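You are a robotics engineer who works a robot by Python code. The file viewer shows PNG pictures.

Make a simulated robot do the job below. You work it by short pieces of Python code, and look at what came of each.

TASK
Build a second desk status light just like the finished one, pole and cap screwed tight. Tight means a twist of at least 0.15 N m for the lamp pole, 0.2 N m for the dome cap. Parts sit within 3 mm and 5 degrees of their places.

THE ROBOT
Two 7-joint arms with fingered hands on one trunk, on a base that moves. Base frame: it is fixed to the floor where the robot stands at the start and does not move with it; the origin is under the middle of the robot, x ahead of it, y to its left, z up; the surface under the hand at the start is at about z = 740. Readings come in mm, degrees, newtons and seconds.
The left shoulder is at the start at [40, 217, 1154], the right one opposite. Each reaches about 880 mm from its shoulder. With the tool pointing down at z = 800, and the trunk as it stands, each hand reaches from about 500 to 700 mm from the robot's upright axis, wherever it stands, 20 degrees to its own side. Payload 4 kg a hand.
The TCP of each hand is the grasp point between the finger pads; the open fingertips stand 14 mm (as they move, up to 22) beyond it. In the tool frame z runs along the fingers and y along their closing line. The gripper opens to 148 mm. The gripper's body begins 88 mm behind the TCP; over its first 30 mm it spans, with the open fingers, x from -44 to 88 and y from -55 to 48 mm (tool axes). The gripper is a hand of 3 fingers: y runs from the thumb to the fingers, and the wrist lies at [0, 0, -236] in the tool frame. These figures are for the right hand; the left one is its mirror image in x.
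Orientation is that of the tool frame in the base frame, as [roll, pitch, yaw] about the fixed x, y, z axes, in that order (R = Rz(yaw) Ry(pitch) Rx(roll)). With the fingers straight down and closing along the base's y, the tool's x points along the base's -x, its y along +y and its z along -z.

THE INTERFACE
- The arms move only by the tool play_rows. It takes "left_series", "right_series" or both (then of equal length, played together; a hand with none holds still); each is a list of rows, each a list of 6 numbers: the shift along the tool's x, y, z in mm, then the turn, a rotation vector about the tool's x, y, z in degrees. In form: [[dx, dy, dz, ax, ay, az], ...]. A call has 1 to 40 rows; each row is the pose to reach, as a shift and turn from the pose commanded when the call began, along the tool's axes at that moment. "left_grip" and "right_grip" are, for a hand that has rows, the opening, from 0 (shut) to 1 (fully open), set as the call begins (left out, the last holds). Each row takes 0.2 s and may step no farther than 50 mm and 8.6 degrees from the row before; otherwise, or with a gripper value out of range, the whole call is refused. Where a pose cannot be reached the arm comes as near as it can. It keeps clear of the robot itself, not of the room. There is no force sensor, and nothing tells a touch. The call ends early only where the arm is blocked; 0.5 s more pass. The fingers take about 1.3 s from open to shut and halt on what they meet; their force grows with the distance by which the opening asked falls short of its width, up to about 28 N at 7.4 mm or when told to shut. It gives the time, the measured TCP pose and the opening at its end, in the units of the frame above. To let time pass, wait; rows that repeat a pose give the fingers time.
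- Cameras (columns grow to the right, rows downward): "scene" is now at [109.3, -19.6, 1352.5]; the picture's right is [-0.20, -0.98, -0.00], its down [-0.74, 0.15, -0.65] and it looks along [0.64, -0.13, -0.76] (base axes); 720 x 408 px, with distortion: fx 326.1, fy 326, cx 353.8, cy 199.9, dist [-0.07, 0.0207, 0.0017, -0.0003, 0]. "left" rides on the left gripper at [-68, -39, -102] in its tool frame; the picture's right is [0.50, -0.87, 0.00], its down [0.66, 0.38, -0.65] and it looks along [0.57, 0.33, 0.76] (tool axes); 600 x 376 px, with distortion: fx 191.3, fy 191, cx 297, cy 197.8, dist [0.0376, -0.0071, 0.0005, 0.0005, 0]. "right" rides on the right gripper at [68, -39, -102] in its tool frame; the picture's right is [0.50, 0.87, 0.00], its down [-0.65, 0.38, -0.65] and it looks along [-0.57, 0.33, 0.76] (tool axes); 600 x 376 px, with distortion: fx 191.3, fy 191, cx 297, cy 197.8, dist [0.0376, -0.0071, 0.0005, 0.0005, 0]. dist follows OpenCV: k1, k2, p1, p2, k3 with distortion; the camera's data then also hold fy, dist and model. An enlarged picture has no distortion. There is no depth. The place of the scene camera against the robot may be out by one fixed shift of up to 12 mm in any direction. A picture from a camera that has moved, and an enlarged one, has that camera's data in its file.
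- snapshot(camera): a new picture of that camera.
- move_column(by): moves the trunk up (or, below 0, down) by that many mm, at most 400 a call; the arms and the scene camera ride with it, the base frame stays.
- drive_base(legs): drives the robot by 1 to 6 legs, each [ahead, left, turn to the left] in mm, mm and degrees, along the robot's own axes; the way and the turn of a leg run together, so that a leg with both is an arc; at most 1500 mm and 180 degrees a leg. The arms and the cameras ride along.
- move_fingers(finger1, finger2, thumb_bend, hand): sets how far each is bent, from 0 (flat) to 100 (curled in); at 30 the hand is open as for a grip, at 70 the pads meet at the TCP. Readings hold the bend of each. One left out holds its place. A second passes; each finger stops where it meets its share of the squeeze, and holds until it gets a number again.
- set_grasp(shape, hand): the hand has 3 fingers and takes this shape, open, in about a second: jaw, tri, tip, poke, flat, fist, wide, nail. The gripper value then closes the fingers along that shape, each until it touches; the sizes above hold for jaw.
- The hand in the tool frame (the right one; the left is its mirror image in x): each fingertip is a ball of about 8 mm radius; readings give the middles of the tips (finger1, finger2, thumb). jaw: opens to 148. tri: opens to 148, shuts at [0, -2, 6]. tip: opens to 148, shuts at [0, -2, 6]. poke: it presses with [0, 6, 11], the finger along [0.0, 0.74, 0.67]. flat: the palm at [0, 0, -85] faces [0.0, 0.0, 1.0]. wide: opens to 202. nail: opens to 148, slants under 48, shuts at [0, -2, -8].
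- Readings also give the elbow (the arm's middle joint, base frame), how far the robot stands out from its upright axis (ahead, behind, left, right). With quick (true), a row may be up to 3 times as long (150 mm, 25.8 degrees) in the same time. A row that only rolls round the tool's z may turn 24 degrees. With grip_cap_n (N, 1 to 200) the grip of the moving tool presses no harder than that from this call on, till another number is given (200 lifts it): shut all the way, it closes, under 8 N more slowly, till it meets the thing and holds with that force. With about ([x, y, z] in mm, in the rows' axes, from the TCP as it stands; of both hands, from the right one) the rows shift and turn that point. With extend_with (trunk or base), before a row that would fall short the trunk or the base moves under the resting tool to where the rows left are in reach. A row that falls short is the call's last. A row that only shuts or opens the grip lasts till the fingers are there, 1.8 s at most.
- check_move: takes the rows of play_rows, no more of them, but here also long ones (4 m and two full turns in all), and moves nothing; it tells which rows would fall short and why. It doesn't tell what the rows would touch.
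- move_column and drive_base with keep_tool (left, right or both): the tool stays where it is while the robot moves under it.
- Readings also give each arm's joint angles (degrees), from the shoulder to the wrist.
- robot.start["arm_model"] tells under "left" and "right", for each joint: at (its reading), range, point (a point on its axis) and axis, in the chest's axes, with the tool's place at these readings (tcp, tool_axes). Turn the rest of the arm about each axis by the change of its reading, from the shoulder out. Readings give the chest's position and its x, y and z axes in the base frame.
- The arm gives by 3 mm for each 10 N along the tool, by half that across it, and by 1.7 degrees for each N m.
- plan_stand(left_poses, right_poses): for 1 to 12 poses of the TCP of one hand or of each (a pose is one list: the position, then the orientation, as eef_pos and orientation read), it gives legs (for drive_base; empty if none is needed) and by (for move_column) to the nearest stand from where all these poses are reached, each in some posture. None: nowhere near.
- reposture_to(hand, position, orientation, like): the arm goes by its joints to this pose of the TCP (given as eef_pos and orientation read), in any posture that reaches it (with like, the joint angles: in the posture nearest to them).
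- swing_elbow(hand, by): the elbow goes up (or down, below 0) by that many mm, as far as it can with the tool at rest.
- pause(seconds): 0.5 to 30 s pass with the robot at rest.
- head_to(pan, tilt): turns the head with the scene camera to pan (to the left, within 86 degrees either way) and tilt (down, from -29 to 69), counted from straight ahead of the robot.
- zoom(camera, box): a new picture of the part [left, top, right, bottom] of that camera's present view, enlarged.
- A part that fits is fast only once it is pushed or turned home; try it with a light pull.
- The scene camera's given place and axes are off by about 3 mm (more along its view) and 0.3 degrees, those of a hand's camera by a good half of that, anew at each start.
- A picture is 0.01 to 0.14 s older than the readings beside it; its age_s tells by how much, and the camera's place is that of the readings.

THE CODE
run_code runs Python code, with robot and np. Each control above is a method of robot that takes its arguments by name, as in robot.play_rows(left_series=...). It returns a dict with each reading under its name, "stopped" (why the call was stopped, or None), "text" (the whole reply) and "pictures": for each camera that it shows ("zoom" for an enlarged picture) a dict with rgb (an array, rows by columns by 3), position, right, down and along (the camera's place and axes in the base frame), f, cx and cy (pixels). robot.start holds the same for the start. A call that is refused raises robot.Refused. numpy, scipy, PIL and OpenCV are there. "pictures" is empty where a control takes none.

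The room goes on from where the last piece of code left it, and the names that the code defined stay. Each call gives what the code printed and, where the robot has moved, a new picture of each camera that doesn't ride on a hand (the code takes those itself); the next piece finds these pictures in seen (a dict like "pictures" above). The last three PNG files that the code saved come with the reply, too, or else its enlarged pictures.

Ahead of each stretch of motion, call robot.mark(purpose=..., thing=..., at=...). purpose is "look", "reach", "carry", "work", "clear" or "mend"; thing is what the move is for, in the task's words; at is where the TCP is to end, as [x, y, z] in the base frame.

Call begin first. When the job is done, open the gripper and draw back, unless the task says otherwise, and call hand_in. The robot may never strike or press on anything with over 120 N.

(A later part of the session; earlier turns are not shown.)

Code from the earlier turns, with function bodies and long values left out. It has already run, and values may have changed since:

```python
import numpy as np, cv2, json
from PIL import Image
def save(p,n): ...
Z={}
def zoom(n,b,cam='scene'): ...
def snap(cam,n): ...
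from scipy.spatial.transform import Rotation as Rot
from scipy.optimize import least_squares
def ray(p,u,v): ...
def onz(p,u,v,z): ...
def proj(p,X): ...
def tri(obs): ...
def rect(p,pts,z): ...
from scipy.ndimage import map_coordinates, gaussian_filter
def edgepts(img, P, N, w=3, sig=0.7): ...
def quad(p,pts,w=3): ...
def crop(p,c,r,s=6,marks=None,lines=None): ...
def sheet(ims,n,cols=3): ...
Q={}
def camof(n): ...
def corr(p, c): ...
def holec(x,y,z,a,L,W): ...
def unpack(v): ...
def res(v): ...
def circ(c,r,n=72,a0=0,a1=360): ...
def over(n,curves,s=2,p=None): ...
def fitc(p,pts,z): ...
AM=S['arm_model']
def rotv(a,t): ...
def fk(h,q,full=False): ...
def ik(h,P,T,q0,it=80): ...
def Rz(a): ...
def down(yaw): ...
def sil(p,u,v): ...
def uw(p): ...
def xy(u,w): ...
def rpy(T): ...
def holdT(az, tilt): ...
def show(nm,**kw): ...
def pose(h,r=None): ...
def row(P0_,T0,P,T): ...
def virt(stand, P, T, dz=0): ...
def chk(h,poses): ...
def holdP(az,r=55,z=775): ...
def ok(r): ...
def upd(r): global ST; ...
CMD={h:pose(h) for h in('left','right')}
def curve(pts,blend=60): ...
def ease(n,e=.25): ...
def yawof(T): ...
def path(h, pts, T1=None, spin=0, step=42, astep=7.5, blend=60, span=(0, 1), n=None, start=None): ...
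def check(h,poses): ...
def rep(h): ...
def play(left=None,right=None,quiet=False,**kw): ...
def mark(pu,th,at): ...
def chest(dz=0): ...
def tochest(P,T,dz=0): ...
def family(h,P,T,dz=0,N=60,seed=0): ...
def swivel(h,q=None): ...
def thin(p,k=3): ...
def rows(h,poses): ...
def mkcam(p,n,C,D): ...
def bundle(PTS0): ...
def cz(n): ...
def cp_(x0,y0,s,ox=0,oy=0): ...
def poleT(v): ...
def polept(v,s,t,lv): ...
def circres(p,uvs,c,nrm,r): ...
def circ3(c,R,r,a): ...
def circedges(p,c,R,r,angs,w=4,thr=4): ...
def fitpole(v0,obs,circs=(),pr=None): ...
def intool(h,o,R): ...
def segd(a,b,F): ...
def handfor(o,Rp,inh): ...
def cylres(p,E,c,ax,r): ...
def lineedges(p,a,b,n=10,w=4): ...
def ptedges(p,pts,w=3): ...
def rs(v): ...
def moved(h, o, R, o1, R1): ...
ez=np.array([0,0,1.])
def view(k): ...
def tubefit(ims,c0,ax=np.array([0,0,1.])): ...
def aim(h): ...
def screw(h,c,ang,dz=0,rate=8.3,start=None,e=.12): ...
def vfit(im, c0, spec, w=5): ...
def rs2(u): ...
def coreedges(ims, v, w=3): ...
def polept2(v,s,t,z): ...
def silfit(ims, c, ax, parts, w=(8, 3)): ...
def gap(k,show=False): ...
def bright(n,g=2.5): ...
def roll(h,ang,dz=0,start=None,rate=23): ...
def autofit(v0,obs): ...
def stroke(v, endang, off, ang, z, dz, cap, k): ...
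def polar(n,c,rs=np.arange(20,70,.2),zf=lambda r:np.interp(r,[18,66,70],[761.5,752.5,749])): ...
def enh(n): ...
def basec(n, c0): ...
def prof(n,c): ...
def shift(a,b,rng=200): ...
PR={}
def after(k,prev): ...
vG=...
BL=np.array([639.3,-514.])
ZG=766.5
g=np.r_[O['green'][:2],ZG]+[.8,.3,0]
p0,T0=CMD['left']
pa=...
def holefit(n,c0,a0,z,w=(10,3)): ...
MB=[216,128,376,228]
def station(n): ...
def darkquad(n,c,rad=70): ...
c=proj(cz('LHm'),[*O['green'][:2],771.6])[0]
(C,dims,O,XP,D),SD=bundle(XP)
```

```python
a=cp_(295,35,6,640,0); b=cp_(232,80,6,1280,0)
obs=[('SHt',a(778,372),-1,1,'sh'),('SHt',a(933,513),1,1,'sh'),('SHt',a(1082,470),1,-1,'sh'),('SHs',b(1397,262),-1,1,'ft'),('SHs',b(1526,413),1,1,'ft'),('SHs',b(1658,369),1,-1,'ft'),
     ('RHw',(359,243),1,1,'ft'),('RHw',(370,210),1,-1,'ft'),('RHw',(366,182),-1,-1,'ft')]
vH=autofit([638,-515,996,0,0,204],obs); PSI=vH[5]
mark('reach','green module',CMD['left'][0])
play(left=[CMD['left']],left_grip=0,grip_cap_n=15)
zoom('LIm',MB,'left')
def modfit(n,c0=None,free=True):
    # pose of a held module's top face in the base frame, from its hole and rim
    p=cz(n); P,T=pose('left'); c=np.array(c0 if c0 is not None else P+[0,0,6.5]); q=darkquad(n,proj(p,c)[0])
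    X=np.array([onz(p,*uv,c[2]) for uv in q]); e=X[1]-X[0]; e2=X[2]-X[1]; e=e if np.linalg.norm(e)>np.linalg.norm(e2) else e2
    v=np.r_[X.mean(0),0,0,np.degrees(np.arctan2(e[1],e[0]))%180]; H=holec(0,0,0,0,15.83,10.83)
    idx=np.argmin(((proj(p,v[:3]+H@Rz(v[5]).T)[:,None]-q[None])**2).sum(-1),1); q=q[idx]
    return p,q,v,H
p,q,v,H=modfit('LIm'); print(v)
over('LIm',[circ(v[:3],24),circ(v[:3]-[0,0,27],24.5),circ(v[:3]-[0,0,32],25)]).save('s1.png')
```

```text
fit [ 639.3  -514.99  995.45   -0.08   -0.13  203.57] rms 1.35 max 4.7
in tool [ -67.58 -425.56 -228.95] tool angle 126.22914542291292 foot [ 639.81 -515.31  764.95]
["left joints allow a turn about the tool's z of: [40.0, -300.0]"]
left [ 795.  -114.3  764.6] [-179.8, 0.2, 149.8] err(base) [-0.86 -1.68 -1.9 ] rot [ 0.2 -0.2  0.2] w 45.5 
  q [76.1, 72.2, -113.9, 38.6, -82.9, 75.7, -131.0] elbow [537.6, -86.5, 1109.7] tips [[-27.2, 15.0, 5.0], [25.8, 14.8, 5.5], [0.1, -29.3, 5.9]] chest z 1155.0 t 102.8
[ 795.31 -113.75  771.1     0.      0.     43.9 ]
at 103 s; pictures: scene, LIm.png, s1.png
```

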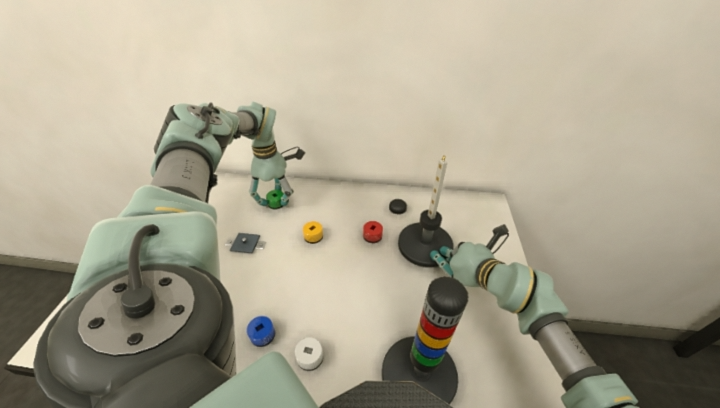

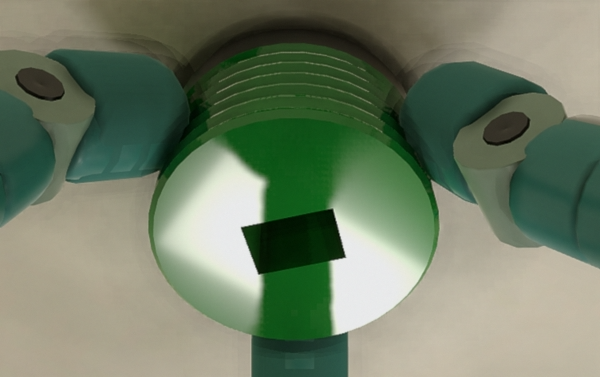

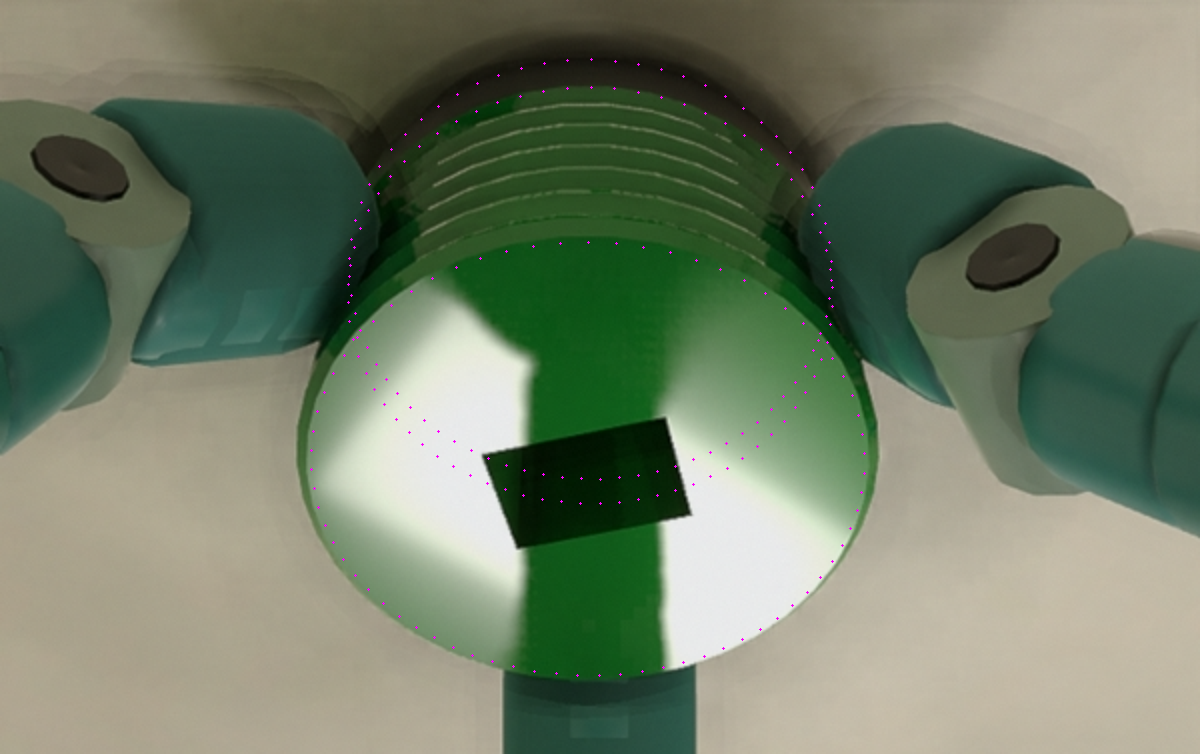

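```python
def held(n,z=771.7):
    P,T=pose('left'); p,q,v,H=modfit(n,np.r_[P[:2],z]); o,R=poleT(v); inh=intool('left',o,R); print('module',v,'in tool',inh[0]); return v,inh
vm,INH=held('LIm')
BL=np.array([639.3,-514.3]); ZTIP=1009.8
def turnto(a,target): return (target-a+90)%180-90
dpsi=turnto(vm[5],PSI); Ph,Th=handfor([*BL,ZTIP+8+32],Rz(vm[5]+dpsi),INH); Ph=Ph+[1,.5,-1]
g=CMD['left'][0]
pa=path('left',[g+[0,0,70],(740,-240,960),(655,-440,1062),Ph+[0,0,14],Ph],Th,spin=dpsi,blend=[45,100,60,12],span=(.1,.9))
print(dpsi,len(pa),check('left',pa))
for p,T in pa: print(p.round(),end=' ')
mark('carry','green module',Ph)
play(left=pa)
def hover(k):
    zoom(f'L{k}m',MB,'left'); zoom(f'L{k}f',[246,70,346,133],'left'); zoom(f'S{k}t',[390,120,510,188])
    sheet([Image.fromarray(Z[n]['rgb']) for n in[f'L{k}m',f'L{k}f',f'S{k}t']],'s1',2)
hover('J')
```

```text
module [ 795.55 -114.18  771.7     0.      0.     43.9 ] in tool [-0.44  0.35 -7.1 ]
-20.32722723970528 17 every row is in reach
[ 796. -113.  777.] [ 796. -113.  798.] [ 793. -118.  828.] [ 785. -138.  861.] [ 772. -166.  888.] [ 760. -194.  915.] [ 747. -224.  940.] [ 733. -256.  963.] [ 720. -288.  983.] [ 705. -322. 1002.] [ 691. -356. 1019.] [ 676. -390. 1037.] [ 662. -426. 1052.] [ 651. -463. 1059.] [ 644. -493. 1058.] [ 640. -511. 1052.] [ 640. -514. 1042.] ["left joints allow a turn about the tool's z of: [70.0, -300.0]"]
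left [ 638.6 -513.1 1043.9] [-179.7, 0.3, 129.4] err(base) [-1.15  0.62  2.2 ] rot [ 0.1  -0.1   0.07] w 45.5 
  q [112.5, 46.2, -106.3, 74.9, -113.3, 114.9, -102.0] elbow [546.1, -247.5, 1253.6] tips [[-26.0, 15.0, 5.0], [26.9, 15.0, 5.2], [-0.1, -27.3, 6.2]] chest z 1155.7 t 106.7
at 107 s; pictures: scene, LJf.png, SJt.png, s1.png
```

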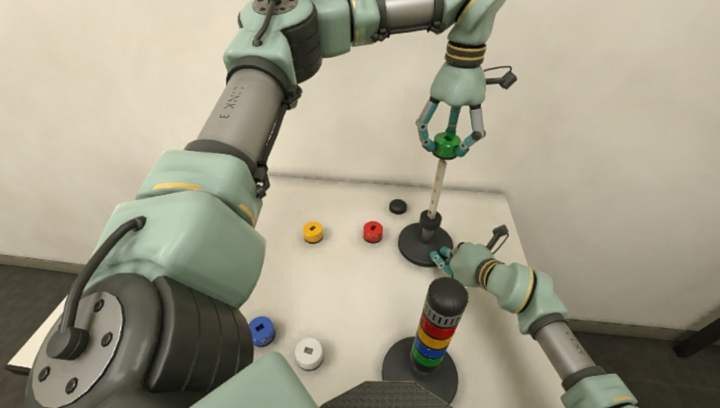

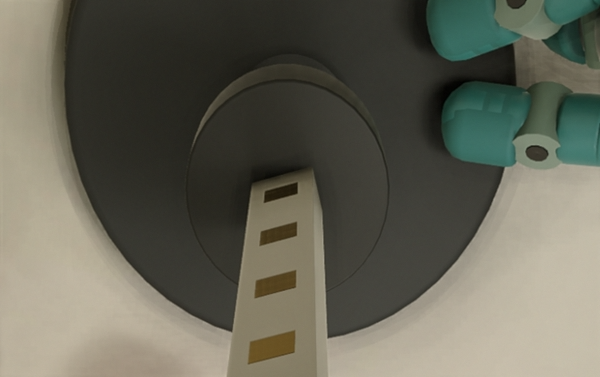

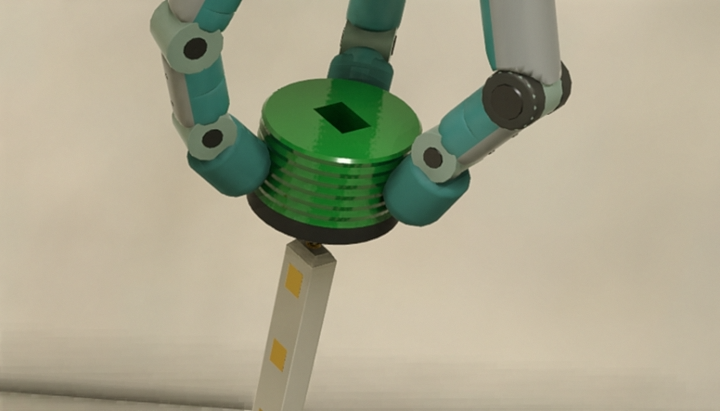

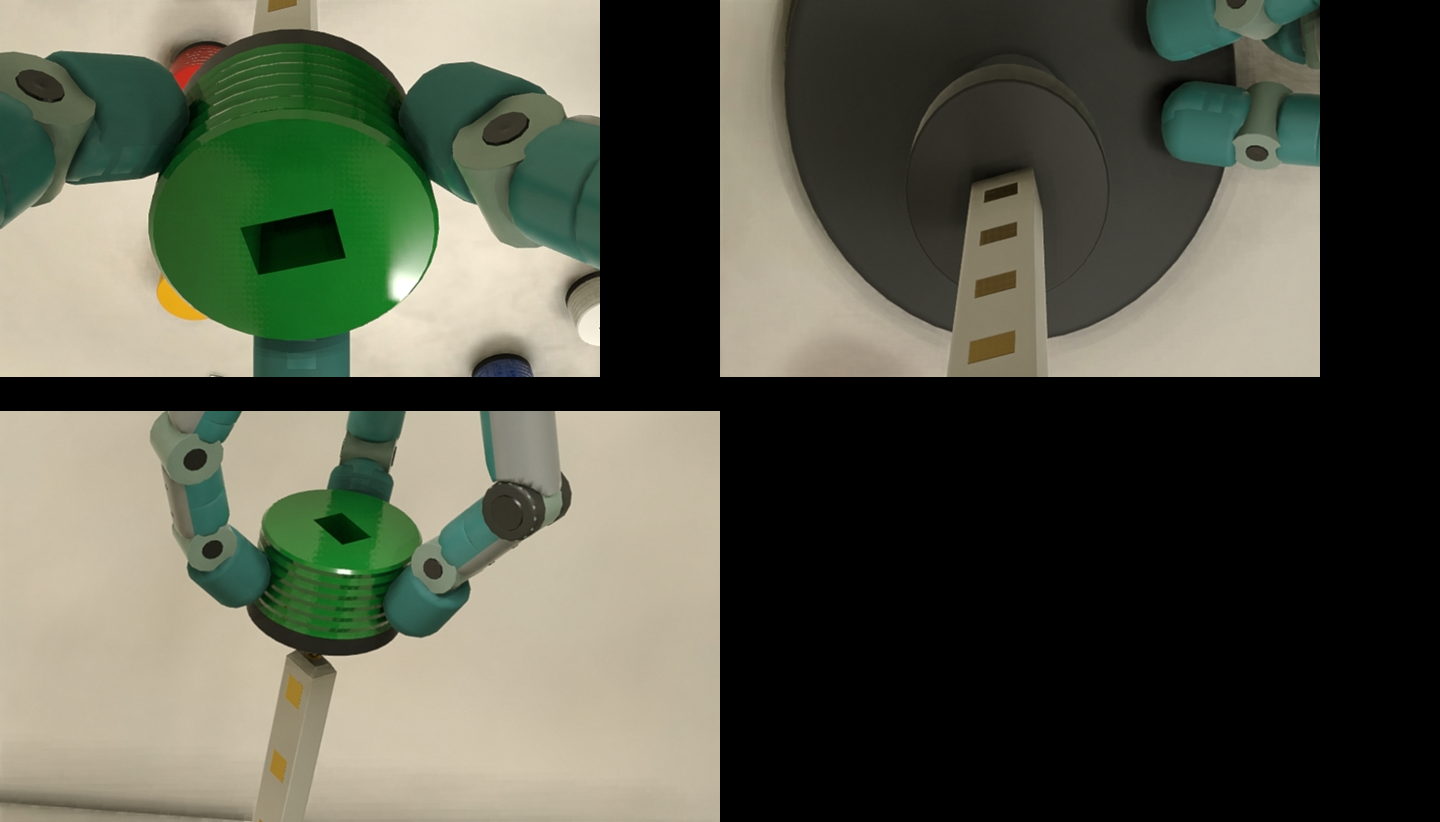

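```python
def pads(n,v):
    p=cz(n); o,R=poleT(v); sg=np.sign(R[:,1]@(p['position']-o)); im=Z[n]['rgb'].astype(float); H,W=im.shape[:2]
    sat=(im[...,0]-im[...,2])/(im[...,0]+12); m=((gaussian_filter(sat,.7)>.38)&(im[...,1]>.55*im[...,0])&(im[...,1]<1.1*im[...,0])).astype(np.uint8)
    nl,lab,st,cen=cv2.connectedComponentsWithStats(m); out=[]
    for k in range(5):
        X=np.array([[s*4,sg*5,-10.5-32*k+t*5] for s,t in[(1,1),(-1,1),(-1,-1),(1,-1)]]); uv=proj(p,o+X@R.T)
        if uv.min()<4 or uv[:,0].max()>W-5 or uv[:,1].max()>H-5: continue
        ar=cv2.contourArea(uv.astype(np.float32)); d=np.linalg.norm(cen-uv.mean(0),axis=1); d[(st[:,4]<.6*ar)|(st[:,4]>1.6*ar)]=999; j=np.argmin(d)
        if d[j]>22: continue
        try: q=quad(Z[n],uv-uv.mean(0)+cen[j],2.5)
        except Exception: continue
        if np.abs(q-q.mean(0)-(uv-uv.mean(0))).max()<4: out.append((n,X,q))
    return out
def corefit(ims,v,zsd=1.):
    ob=sum([pads(n,v) for n in ims],[])
    def rs(u):
        o,R=poleT([*u[:3],0,0,u[3]]); return np.r_[np.concatenate([(proj(cz(n),o+X@R.T)-q).ravel() for n,X,q in ob]),(u[2]-v[2])/zsd*.7]
    s=least_squares(rs,[*v[:3],v[5]],loss='soft_l1'); print(ims,len(ob),'pads: core',s.x,'rms',np.sqrt(np.mean(s.fun**2)).round(2)); return np.r_[s.x[:3],0,0,s.x[3]]
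v0=np.array([*BL,996,0,0,PSI])
vc=corefit(['LJf'],v0); corefit(['LJf'],v0,100); vs=corefit(['SJt'],v0,.01)
def modnow(n):
    P,T=pose('left'); o=P+T@INH[0]; p,q,v,H=modfit(n,o); R=T@INH[1]; print('module top',v[[0,1,2,5]],'expected',o,'lean',R[:2,2]*57.3); return v,R
vm,Rm=modnow('LJm')
qs=quad(Z['SJt'],[(314,109),(341,101),(371,125),(343,134)]); ms=onz(cz('SJt'),*qs.mean(0),vm[2]); print('scene: module',ms,'rel',ms[:2]-vs[:2]); print('left rel',vm[:2]-vc[:2])
```

```text
['LJf'] 4 pads: core [ 640.59 -515.35  997.11  203.38] rms 0.29
['LJf'] 4 pads: core [ 640.6  -515.47  997.52  203.38] rms 0.25
['SJt'] 2 pads: core [ 640.9  -514.99  996.    203.14] rms 0.25
module top [ 638.07 -515.24 1051.     23.55] expected [ 639.16 -513.16 1051.  ] lean [0.01 0.14]
scene: module [ 636.07 -513.78 1051.  ] rel [-4.83  1.21]
left rel [-2.52  0.1 ]
at 107 s; pictures: none, as the robot has not moved
```

```python
def zoom(n,b,cam='scene'):
    r=robot.zoom(camera=cam,box=b); upd(r); Z[n]=r['pictures']['zoom']; return Z[n]
def snap(cam,n):
    r=robot.snapshot(camera=cam); upd(r); Z[n]=r['pictures'][cam]; return Z[n]
r=robot.zoom(camera='left',box=MB); print(r.keys()); upd(r); print(pose('left')[0],Z['LJm']['position'],r['pictures']['zoom']['position'],Z['LJf']['position'])
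P,T=pose('left'); print(T.T@(Z['LJm']['position']-P))
```

```text
dict_keys(['stopped', 'text', '3.77 times; it has an f, cx and cy of its own', 'pictures'])
[ 638.6 -513.1 1043.9] [ 650.1 -590.6 1146.4] [ 650.1 -590.6 1146.4] [ 650.1 -590.6 1146.4]
[ -67.72  -40.84 -101.93]
at 107 s; pictures: 333_zoom.png
```

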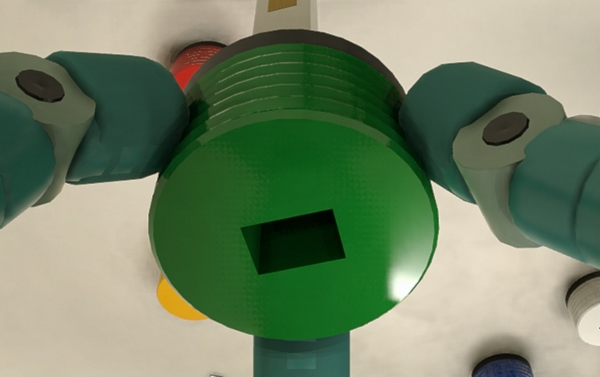

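```python
Ac=np.array([[0.50,-0.866,0.],[0.6548,0.378,-0.6545],[0.567,0.3273,0.756]]).T; u_,_,vt_=np.linalg.svd(Ac); Ac=u_@vt_
def handof(n):
    p=Z[n]; A=np.c_[p['right'],p['down'],p['along']]; u,_,vt=np.linalg.svd(A); T=u@vt@Ac.T; return p['position']-T@np.array([-68,-39.3,-102]),T
def held(n,z=771.7):
    P,T=handof(n); p,q,v,H=modfit(n,np.r_[P[:2],z]); o,R=poleT(v); inh=(T.T@(o-P),T.T@R); print('module',v,'in tool',inh[0]); return v,inh
def modnow(n):
    P,T=handof(n); o=P+T@INH[0]; p,q,v,H=modfit(n,o); R=T@INH[1]; print('module top',v[[0,1,2,5]],'expected',o,'lean',R[:2,2]*57.3); return v,R
_,INH=held('LIm'); vm,Rm=modnow('LJm'); d=vc[:2]-vm[:2]; print(d,turnto(vm[5],vc[5]))
P1=CMD['left'][0]+np.r_[d,-4]; T1=Rz(turnto(vm[5],vc[5]))@CMD['left'][1]; P2=P1+[0,0,-(vm[2]-32-4-988)]
mark('carry','green module',P2)
play(left=path('left',[P1],T1,n=2)+path('left',[P2],start=(P1,T1),step=6))
hover('K'); vm,Rm=modnow('LKm')
```

```text
module [ 795.55 -114.18  771.7     0.      0.     43.9 ] in tool [ 0.08  0.55 -5.34]
module top [ 637.84 -513.61 1048.94   23.55] expected [ 637.8  -513.68 1048.94] lean [-0.06  0.41]
[ 2.75 -1.74] -0.16893011893148469
["left joints allow a turn about the tool's z of: [70.0, -290.0]"]
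left [ 641.1 -514.9 1013.5] [-179.7, 0.3, 129.4] err(base) [-1.4   0.56  0.74] rot [ 0.1 -0.1 -0.1] w 45.3 
  q [109.0, 47.0, -105.5, 76.0, -113.4, 111.3, -99.6] elbow [550.1, -249.7, 1235.3] tips [[-26.0, 15.0, 5.0], [26.9, 15.0, 5.2], [-0.1, -27.3, 6.2]] chest z 1155.7 t 108.7
module top [ 641.63 -513.31 1018.65   23.63] expected [ 641.54 -513.48 1018.65] lean [0.03 0.34]
at 109 s; pictures: scene, s1.png
```

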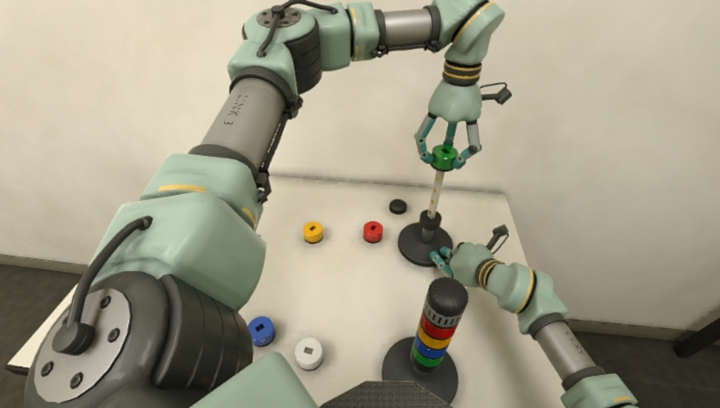

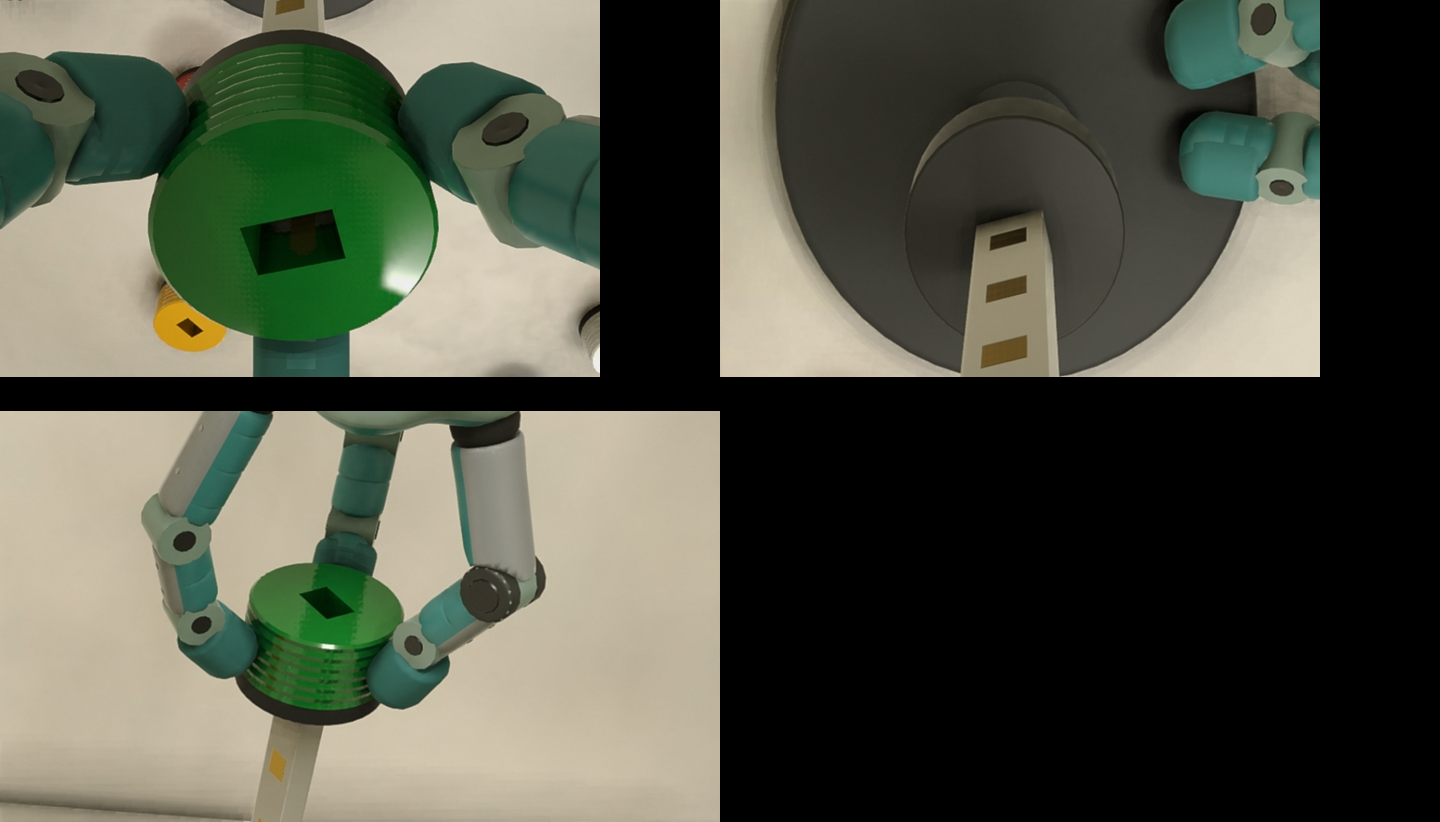

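```python
zoom('RKs',[190,80,330,168],'right'); cK=basec('RKs',(643,-509)); PR['K']=prof('RKs',cK); print(cK,shift(PR['G'],PR['K']))
P2=np.r_[CMD['left'][0][:2]+[-.5,0],937]
mark('carry','green module',P2)
play(left=path('left',[P2],step=16))
zoom('LMm',MB,'left'); zoom('LMt',[226,190,366,278],'left'); zoom('LMf',[246,88,346,151],'left'); zoom('SMt',[385,145,505,213]); zoom('SMs',[385,195,505,263])
sheet([Image.fromarray(Z[n]['rgb']) for n in['LMm','LMt','SMt','SMs']],'s1',2)
vM=corefit(['LMf','LMt','LMm'],vc)
```

```text
[ 645.16 -509.27] (np.float64(0.25), np.float64(0.63), np.float64(-5.75), np.float64(0.5))
["left joints allow a turn about the tool's z of: [80.0, -290.0]"]
left [ 640.5 -514.9  938.2] [-179.7, 0.3, 129.4] err(base) [-1.5   0.56  1.2 ] rot [ 0.1 -0.1 -0.1] w 45.9 
  q [100.1, 48.3, -103.8, 78.5, -114.0, 102.3, -93.6] elbow [559.1, -246.9, 1194.3] tips [[-25.5, 16.0, 4.9], [26.8, 16.2, 5.3], [-0.3, -28.7, 6.0]] chest z 1155.7 t 110.4
['LMf', 'LMt', 'LMm'] 2 pads: core [ 643.02 -514.62  996.31  202.3 ] rms 0.35
at 110 s; pictures: scene, s1.png
```

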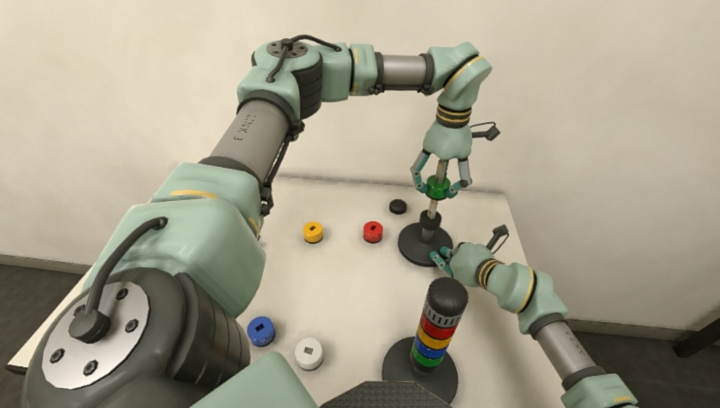

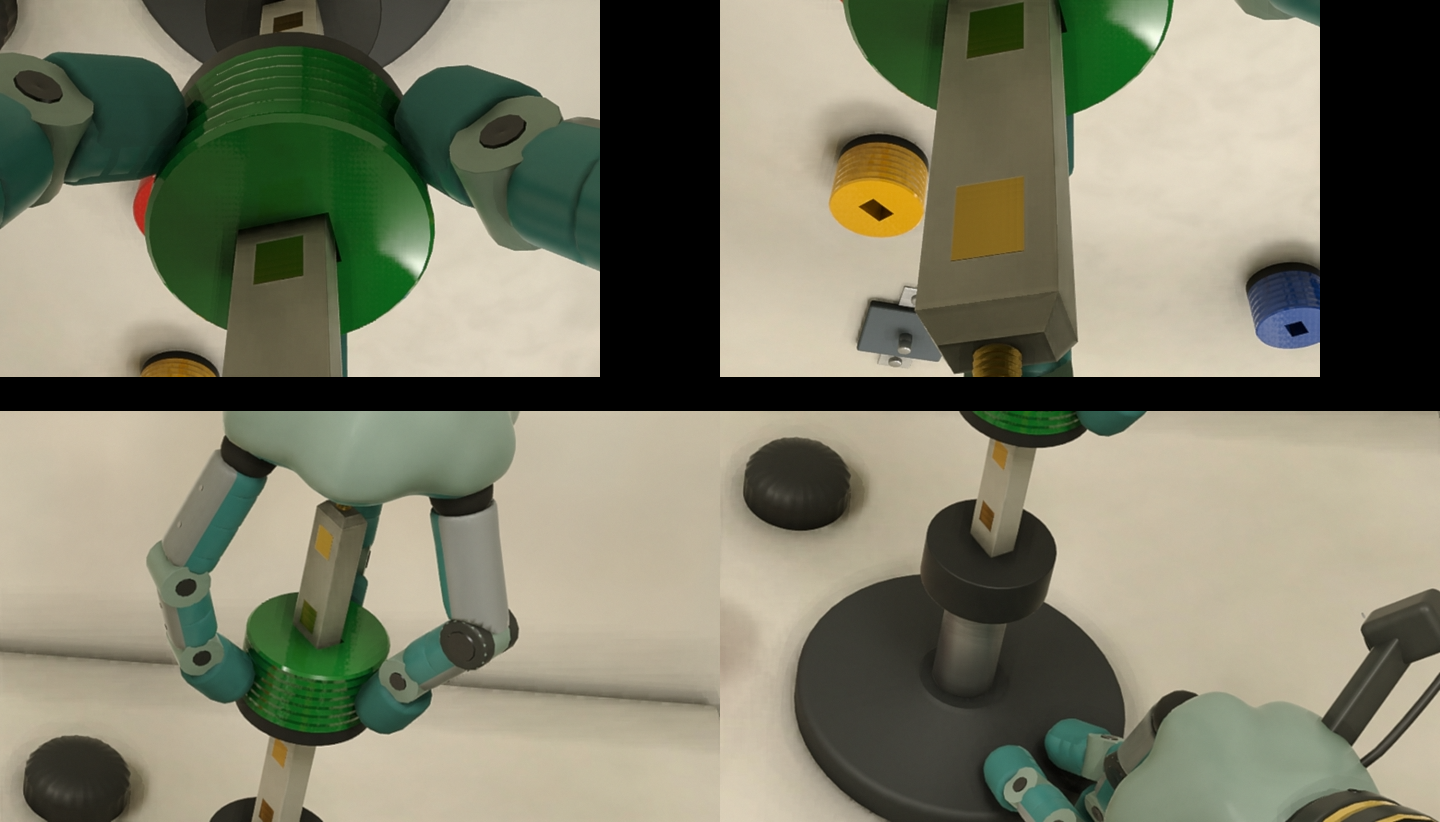

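```python
zoom('RMs',[190,80,330,168],'right'); cM=basec('RMs',cK); PR['M']=prof('RMs',cM)
mark('work','lamp pole',CMD['left'][0])
play(left=screw('left',CMD['left'][0],-25,0,rate=4)); rep('right')
zoom('LNm',MB,'left'); zoom('LNt',[226,190,366,278],'left'); zoom('SNs',[385,195,505,263]); zoom('RNs',[190,80,330,168],'right')
cN=basec('RNs',cM); PR['N']=prof('RNs',cN); print(cM,cN,'base turned',shift(PR['M'],PR['N']))
sheet([Image.fromarray(Z[n]['rgb']) for n in['LNm','LNt','SNs','RNs']],'s1',2)
```

```text
["left joints allow a turn about the tool's z of: [50.0, -310.0]"]
left [ 640.5 -515.1  937.7] [-179.8, 0.0, 105.1] err(base) [-1.5   0.36  0.7 ] rot [-0.   0.2 -0.8] w 45.9 
  q [101.3, 47.8, -106.3, 78.1, -112.1, 101.0, -117.6] elbow [553.0, -251.3, 1199.1] tips [[-25.5, 17.3, 4.9], [28.6, 14.0, 6.1], [-0.3, -28.7, 6.0]] chest z 1155.7 t 112.3
right [ 589.8 -540.1  784.9] [-121.8, -6.8, -63.7] err(base) [0.82 2.25 5.38] rot [ 0.46 -0.02 -0.04] w 0.0 
  q [52.9, -12.0, -72.0, 51.9, -121.1, 34.0, -42.0] elbow [127.7, -640.7, 951.2] tips [[8.0, 8.7, 13.8], [-16.0, 8.1, 15.2], [0.3, 33.8, -10.9]] chest z 1155.7 t 112.3
[ 645.43 -508.97] [ 645.53 -508.98] base turned (np.float64(0.0), np.float64(0.79), np.float64(-13.25), np.float64(0.35))
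at 112 s; pictures: scene, s1.png
```

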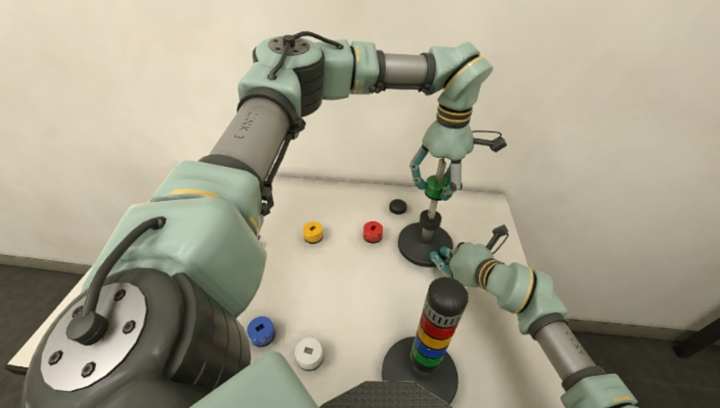

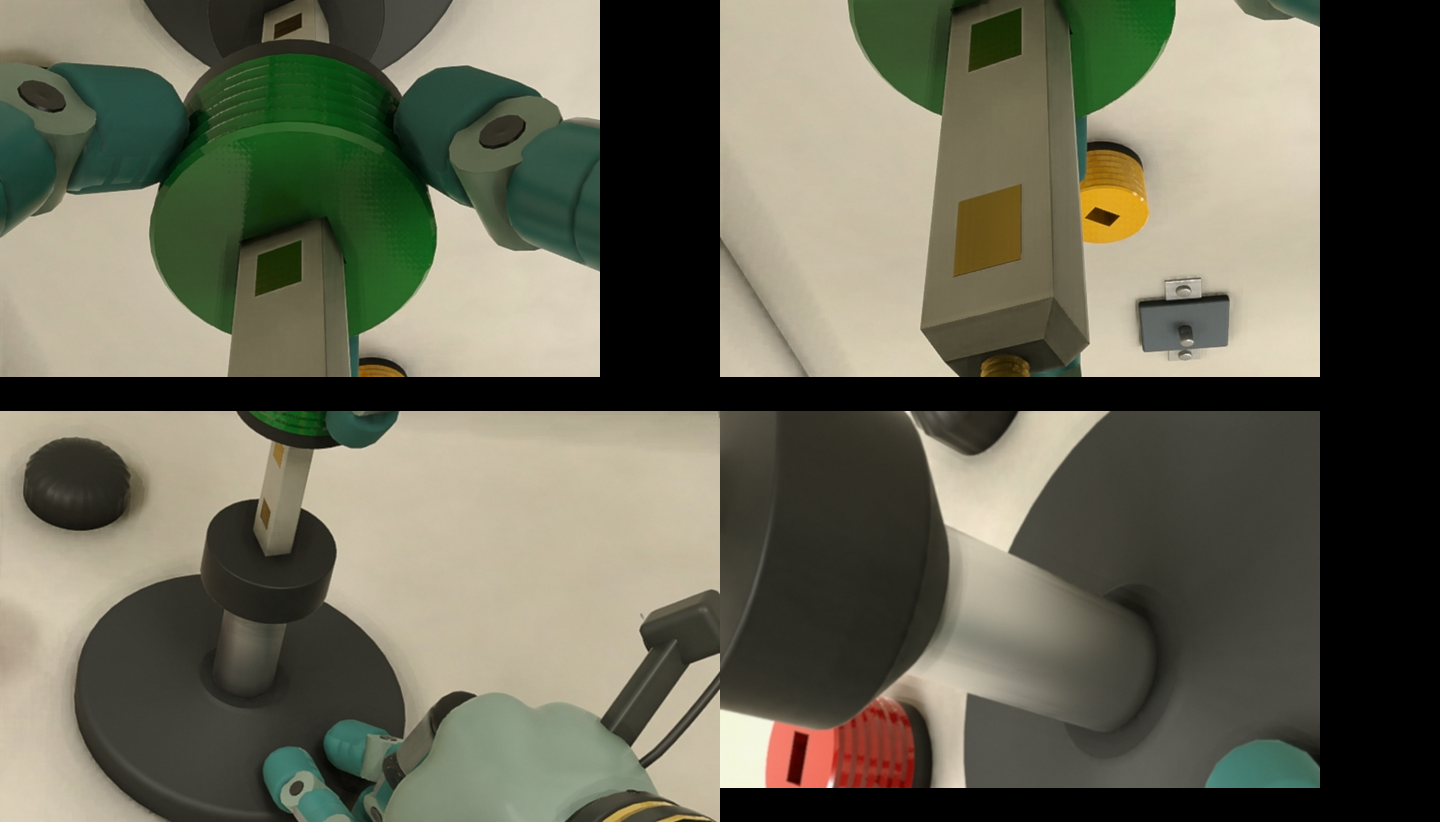

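```python
vN=corefit(['LNt','LNm'],np.r_[vM[:5],186]); PSI=vN[5]
def leave(g,yaw,mid,hold=3,zc=1062):
    p0,T0=CMD['left']; y0=yawof(T0); sp=(yaw-y0+180)%360-180
    return [(p0,T0)]*hold+path('left',[np.r_[p0[:2],zc],mid,g+[0,0,75],g],down(yaw),spin=sp,blend=[28,120,50],span=(.2,.85))
g=np.r_[O['blue'][:2],ZG]+[.8,.8,0]
for yw in (140,170):
    pa=leave(g,yw,(500,-250,960)); print(yw,len(pa),check('left',pa))
```

```text
['LNt', 'LNm'] 2 pads: core [ 641.95 -514.35  996.09  188.67] rms 0.34
140 23 left hand would fall short: row 18, 19, 20, 21, 22, 23 (row 18: joint 4 at its end (1 is at the shoulder); short by 40.0 mm and 3.0 degrees; another posture of the arm reaches the last pose; with extend_with the robot looks for a place from which the rows are in reach)
170 23 left hand would fall short: row 18, 19, 20, 21, 22, 23 (row 18: joint 4 at its end (1 is at the shoulder); short by 40.0 mm and 6.0 degrees; another posture of the arm reaches the last pose; with extend_with the robot looks for a place from which the rows are in reach)
at 112 s; pictures: scene
```

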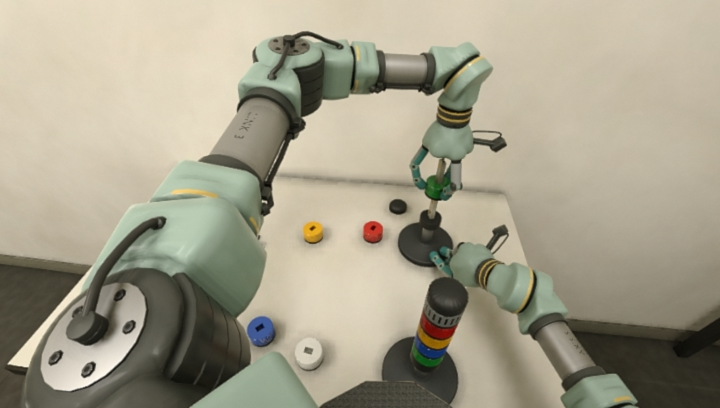

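```python
c,A=chest(); SH=c+A@np.array(AM['left']['point'][1]); print(SH)
def lean(P,T,dmin=288,pad=0):
    # lean the tool about its TCP, wrist away from the shoulder, just enough for the elbow's range
    u=np.r_[(P-SH)[:2],0]; u/=np.linalg.norm(u); ax=np.cross(ez,u)
    for t in np.arange(0,25,.1):
        T1=Rot.from_rotvec(ax*np.radians(t)).as_matrix()@T
        if np.linalg.norm(P-236*T1[:,2]-SH)>=dmin: return t,ax
    return t,ax
def leaned(poses,tmin_end=None):
    ts=np.array([lean(*q)[0] for q in poses]); tt_=ts.copy()
    for i in range(len(ts)-2,-1,-1): tt_[i]=max(tt_[i],tt_[i+1]-2)
    for i in range(1,len(ts)): tt_[i]=max(tt_[i],tt_[i-1]-3)
    print(tt_.round(1)); return [(P,Rot.from_rotvec(lean(P,T)[1]*np.radians(t)).as_matrix()@T) for (P,T),t in zip(poses,tt_)]
p0,T0=CMD['left']
pa=[(p0,T0)]*3+path('left',[np.r_[p0[:2],1062],(560,-250,950),g+[12,4,52],g],down(140),spin=(140-yawof(T0)),blend=[28,120,22],span=(.2,.8),astep=5)
pa=leaned(pa); print(len(pa),check('left',pa))
for p,T in pa: print(p.round(),end=' ')
```

```text
[ 195.1  -207.4  1155.98]
[0.  0.  0.  0.  0.  0.  0.  0.  0.  0.  0.  0.  0.  0.  0.  0.2 2.2 4.2 6.2 8.2 7.7 6.5 5.6]
23 every row is in reach
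[ 642. -515.  937.] [ 642. -515.  937.] [ 642. -515.  937.] [ 642. -515.  947.] [ 642. -515.  966.] [ 642. -515.  992.] [ 642. -515. 1027.] [ 636. -497. 1054.] [ 625. -461. 1039.] [ 614. -425. 1024.] [ 603. -389. 1008.] [ 592. -352.  993.] [ 579. -317.  977.] [ 563. -285.  958.] [ 544. -255.  938.] [ 523. -229.  916.] [ 498. -206.  892.] [ 472. -187.  867.] [ 446. -169.  842.] [ 424. -155.  819.] [ 415. -153.  794.] [ 411. -154.  776.] [ 409. -155.  766.]
at 112 s; pictures: scene
```

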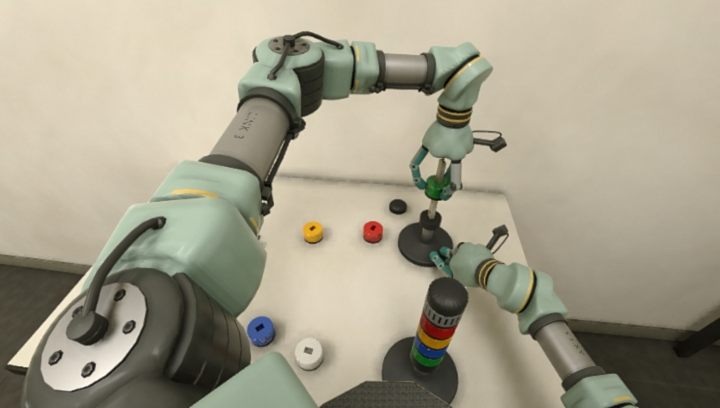

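```python
pa=[(p0,T0)]*3+path('left',[np.r_[p0[:2],1062],(560,-250,950),g+[7,2,56],g],down(140),spin=(140-yawof(T0)),blend=[28,120,22],span=(.2,.8),astep=5)
pa=leaned(pa); c1=check('left',pa); print(len(pa),c1)
if c1.startswith('every'):
    mark('clear','green module',p0); play(left=pa[:1],left_grip=.6)
    zoom('SOs',[385,180,505,248])
    mark('reach','blue module',g); play(left=pa[3:])
    zoom('LOm',MB,'left'); zoom('SOt',[385,150,505,260]); zoom('ROw',[0,0,300,188],'right')
    sheet([Image.fromarray(Z[n]['rgb']) for n in['LOm','SOt','ROw']],'s1',2)
```

```text
[0.  0.  0.  0.  0.  0.  0.  0.  0.  0.  0.  0.  0.  0.  0.  1.7 3.7 5.7 7.7 9.7 8.5 6.7 5.6]
23 every row is in reach
["left joints allow a turn about the tool's z of: [50.0, -310.0]"]
left [ 640.1 -517.1  938.2] [-179.8, 0.3, 104.4] err(base) [-1.9  -1.64  1.2 ] rot [-0.  -0.1 -0.1] w 88.3 
  q [101.3, 47.9, -106.2, 78.3, -112.0, 100.7, -118.1] elbow [552.8, -247.0, 1199.8] tips [[-45.4, 26.2, 6.0], [45.3, 25.9, 5.9], [-0.5, -52.1, 6.0]] chest z 1155.7 t 113.8
["left joints allow a turn about the tool's z of: [110.0, -280.0]"]
left [ 407.5 -155.5  766.3] [-175.3, -3.1, 139.7] err(base) [-1.32 -0.36 -0.2 ] rot [ 0.17 -0.19  0.19] w 88.5 
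  q [111.1, 119.2, -141.2, 140.4, -144.3, 93.0, -80.2] elbow [349.0, 108.8, 1074.2] tips [[-45.4, 26.2, 6.0], [45.3, 25.9, 5.9], [-0.5, -52.1, 6.0]] chest z 1153.8 t 118.4
at 118 s; pictures: scene, s1.png
```

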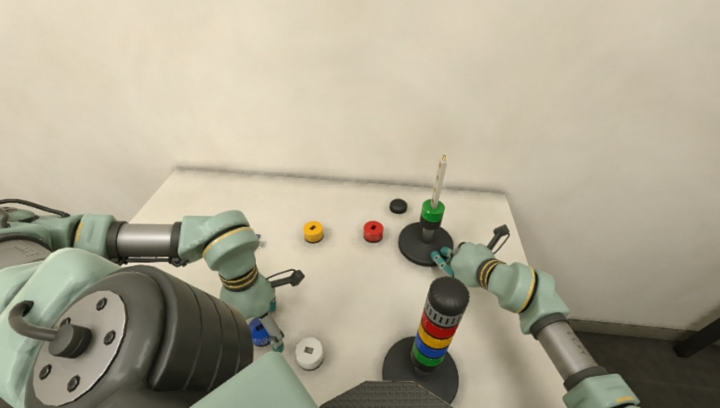

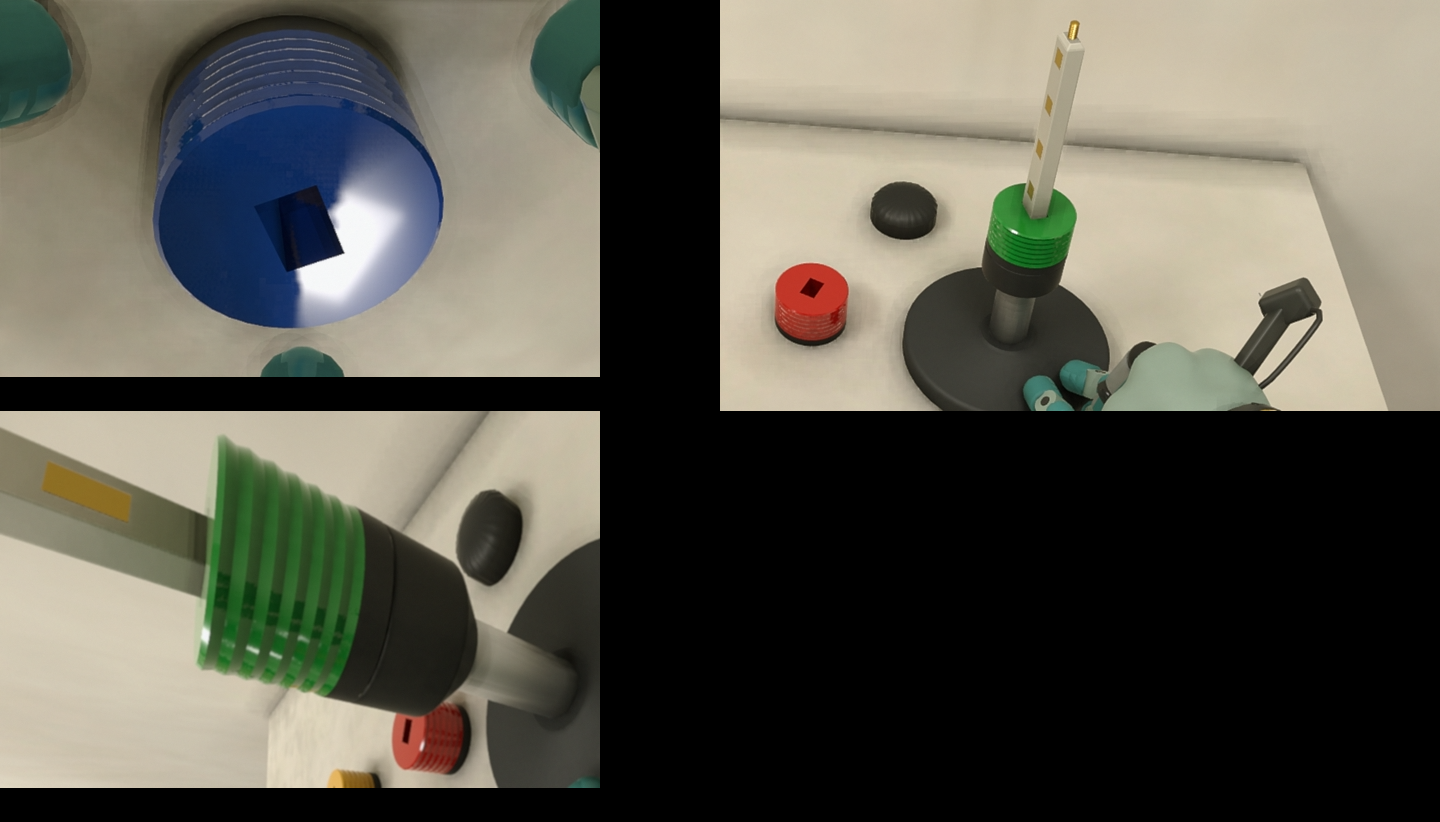

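```python
HH=holec(0,0,0,0,15.83,10.83)
def holepose(n,o,R,zsd=1.,w=9):
    # position and turn of a module's top with its lean given; depth from the hole's size plus a prior
    p=cz(n); uv=proj(p,o+HH@R.T); best=None
    im=gaussian_filter(Z[n]['rgb'].astype(float).sum(2),1); gy,gx=np.gradient(np.log(im+20))
    for da in np.arange(-8,8.1,2):
        u=proj(p,o+HH@(R@Rz(da)).T); P=[];N=[]
        for i in range(4):
            a,b=u[i],u[(i+1)%4]; d=(b-a)/np.linalg.norm(b-a); nn_=np.array([-d[1],d[0]]); nn_*=np.sign(nn_@((a+b)/2-u.mean(0)))
            for t in np.linspace(.1,.9,8): P.append(a+t*(b-a)); N.append(nn_)
        P=np.array(P);N=np.array(N); dd=np.array([(i,j) for i in range(-22,23) for j in range(-22,23)]); q=np.round(P[None]+dd[:,None]).astype(int)
        sc=np.sqrt(np.clip(gx[q[...,1],q[...,0]]*N[:,0]+gy[q[...,1],q[...,0]]*N[:,1],0,.15)).sum(1); k=np.argmax(sc)
        if best is None or sc[k]>best[0]: best=(sc[k],u+dd[k],da)
    q=quad(Z[n],best[1],3)
    s=least_squares(lambda u:np.r_[(proj(p,u[:3]+HH@(R@Rz(u[3])).T)-q).ravel()/.4,(u[2]-o[2])/zsd],np.r_[o,best[2]])
    o1,R1=s.x[:3],R@Rz(s.x[3]); print(n,'top',o1,'turn',round(yawof(R1)%180,2),'res',np.abs(s.fun[:8]).max().round(1)*.4); return o1,R1,q
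for n,z in(('LHm',771.7),('LIm',771.7)): holepose(n,np.r_[O['green'][:2],z],Rz(44.5),100)
holepose('LOm',np.r_[O['blue'][:2],771.7],Rz(128.8),100)
def grab(k,name):
    mark('reach',name+' module',CMD['left'][0]); play(left=[CMD['left']],left_grip=0,grip_cap_n=15)
    n=f'L{k}m'; zoom(n,MB,'left'); P,T=handof(n); o,R,q=holepose(n,np.r_[P[:2]-5.5*T[:2,2],771.7],Rz(O[name][2]))
    inh=(T.T@(o-P),T.T@R); print('in tool',inh[0])
    over(n,[circ(o,24),circ(o-[0,0,32],25,36),o+HH@R.T]).save('s1.png'); return inh,yawof(R)
INH,a0=grab('P','blue')
```

```text
LHm top [ 795.01 -113.98  772.24] turn 44.99 res 0.24
LIm top [ 796.24 -115.45  773.47] turn 43.65 res 0.48
LOm top [ 408.29 -155.97  771.22] turn 128.64 res 0.24
["left joints allow a turn about the tool's z of: [110.0, -280.0]"]
left [ 407.6 -155.5  766.4] [-175.3, -3.1, 139.7] err(base) [-1.22 -0.36 -0.1 ] rot [ 0.17 -0.19  0.19] w 45.5 
  q [111.1, 119.2, -141.2, 140.4, -144.3, 93.0, -80.3] elbow [349.0, 108.8, 1074.2] tips [[-26.6, 15.0, 6.0], [25.2, 15.3, 4.8], [-0.4, -29.1, 6.1]] chest z 1153.8 t 120.7
LPm top [ 408.11 -156.13  772.78] turn 129.02 res 0.4
in tool [-1.89 -2.49 -7.49]
at 121 s; pictures: scene, s1.png
```

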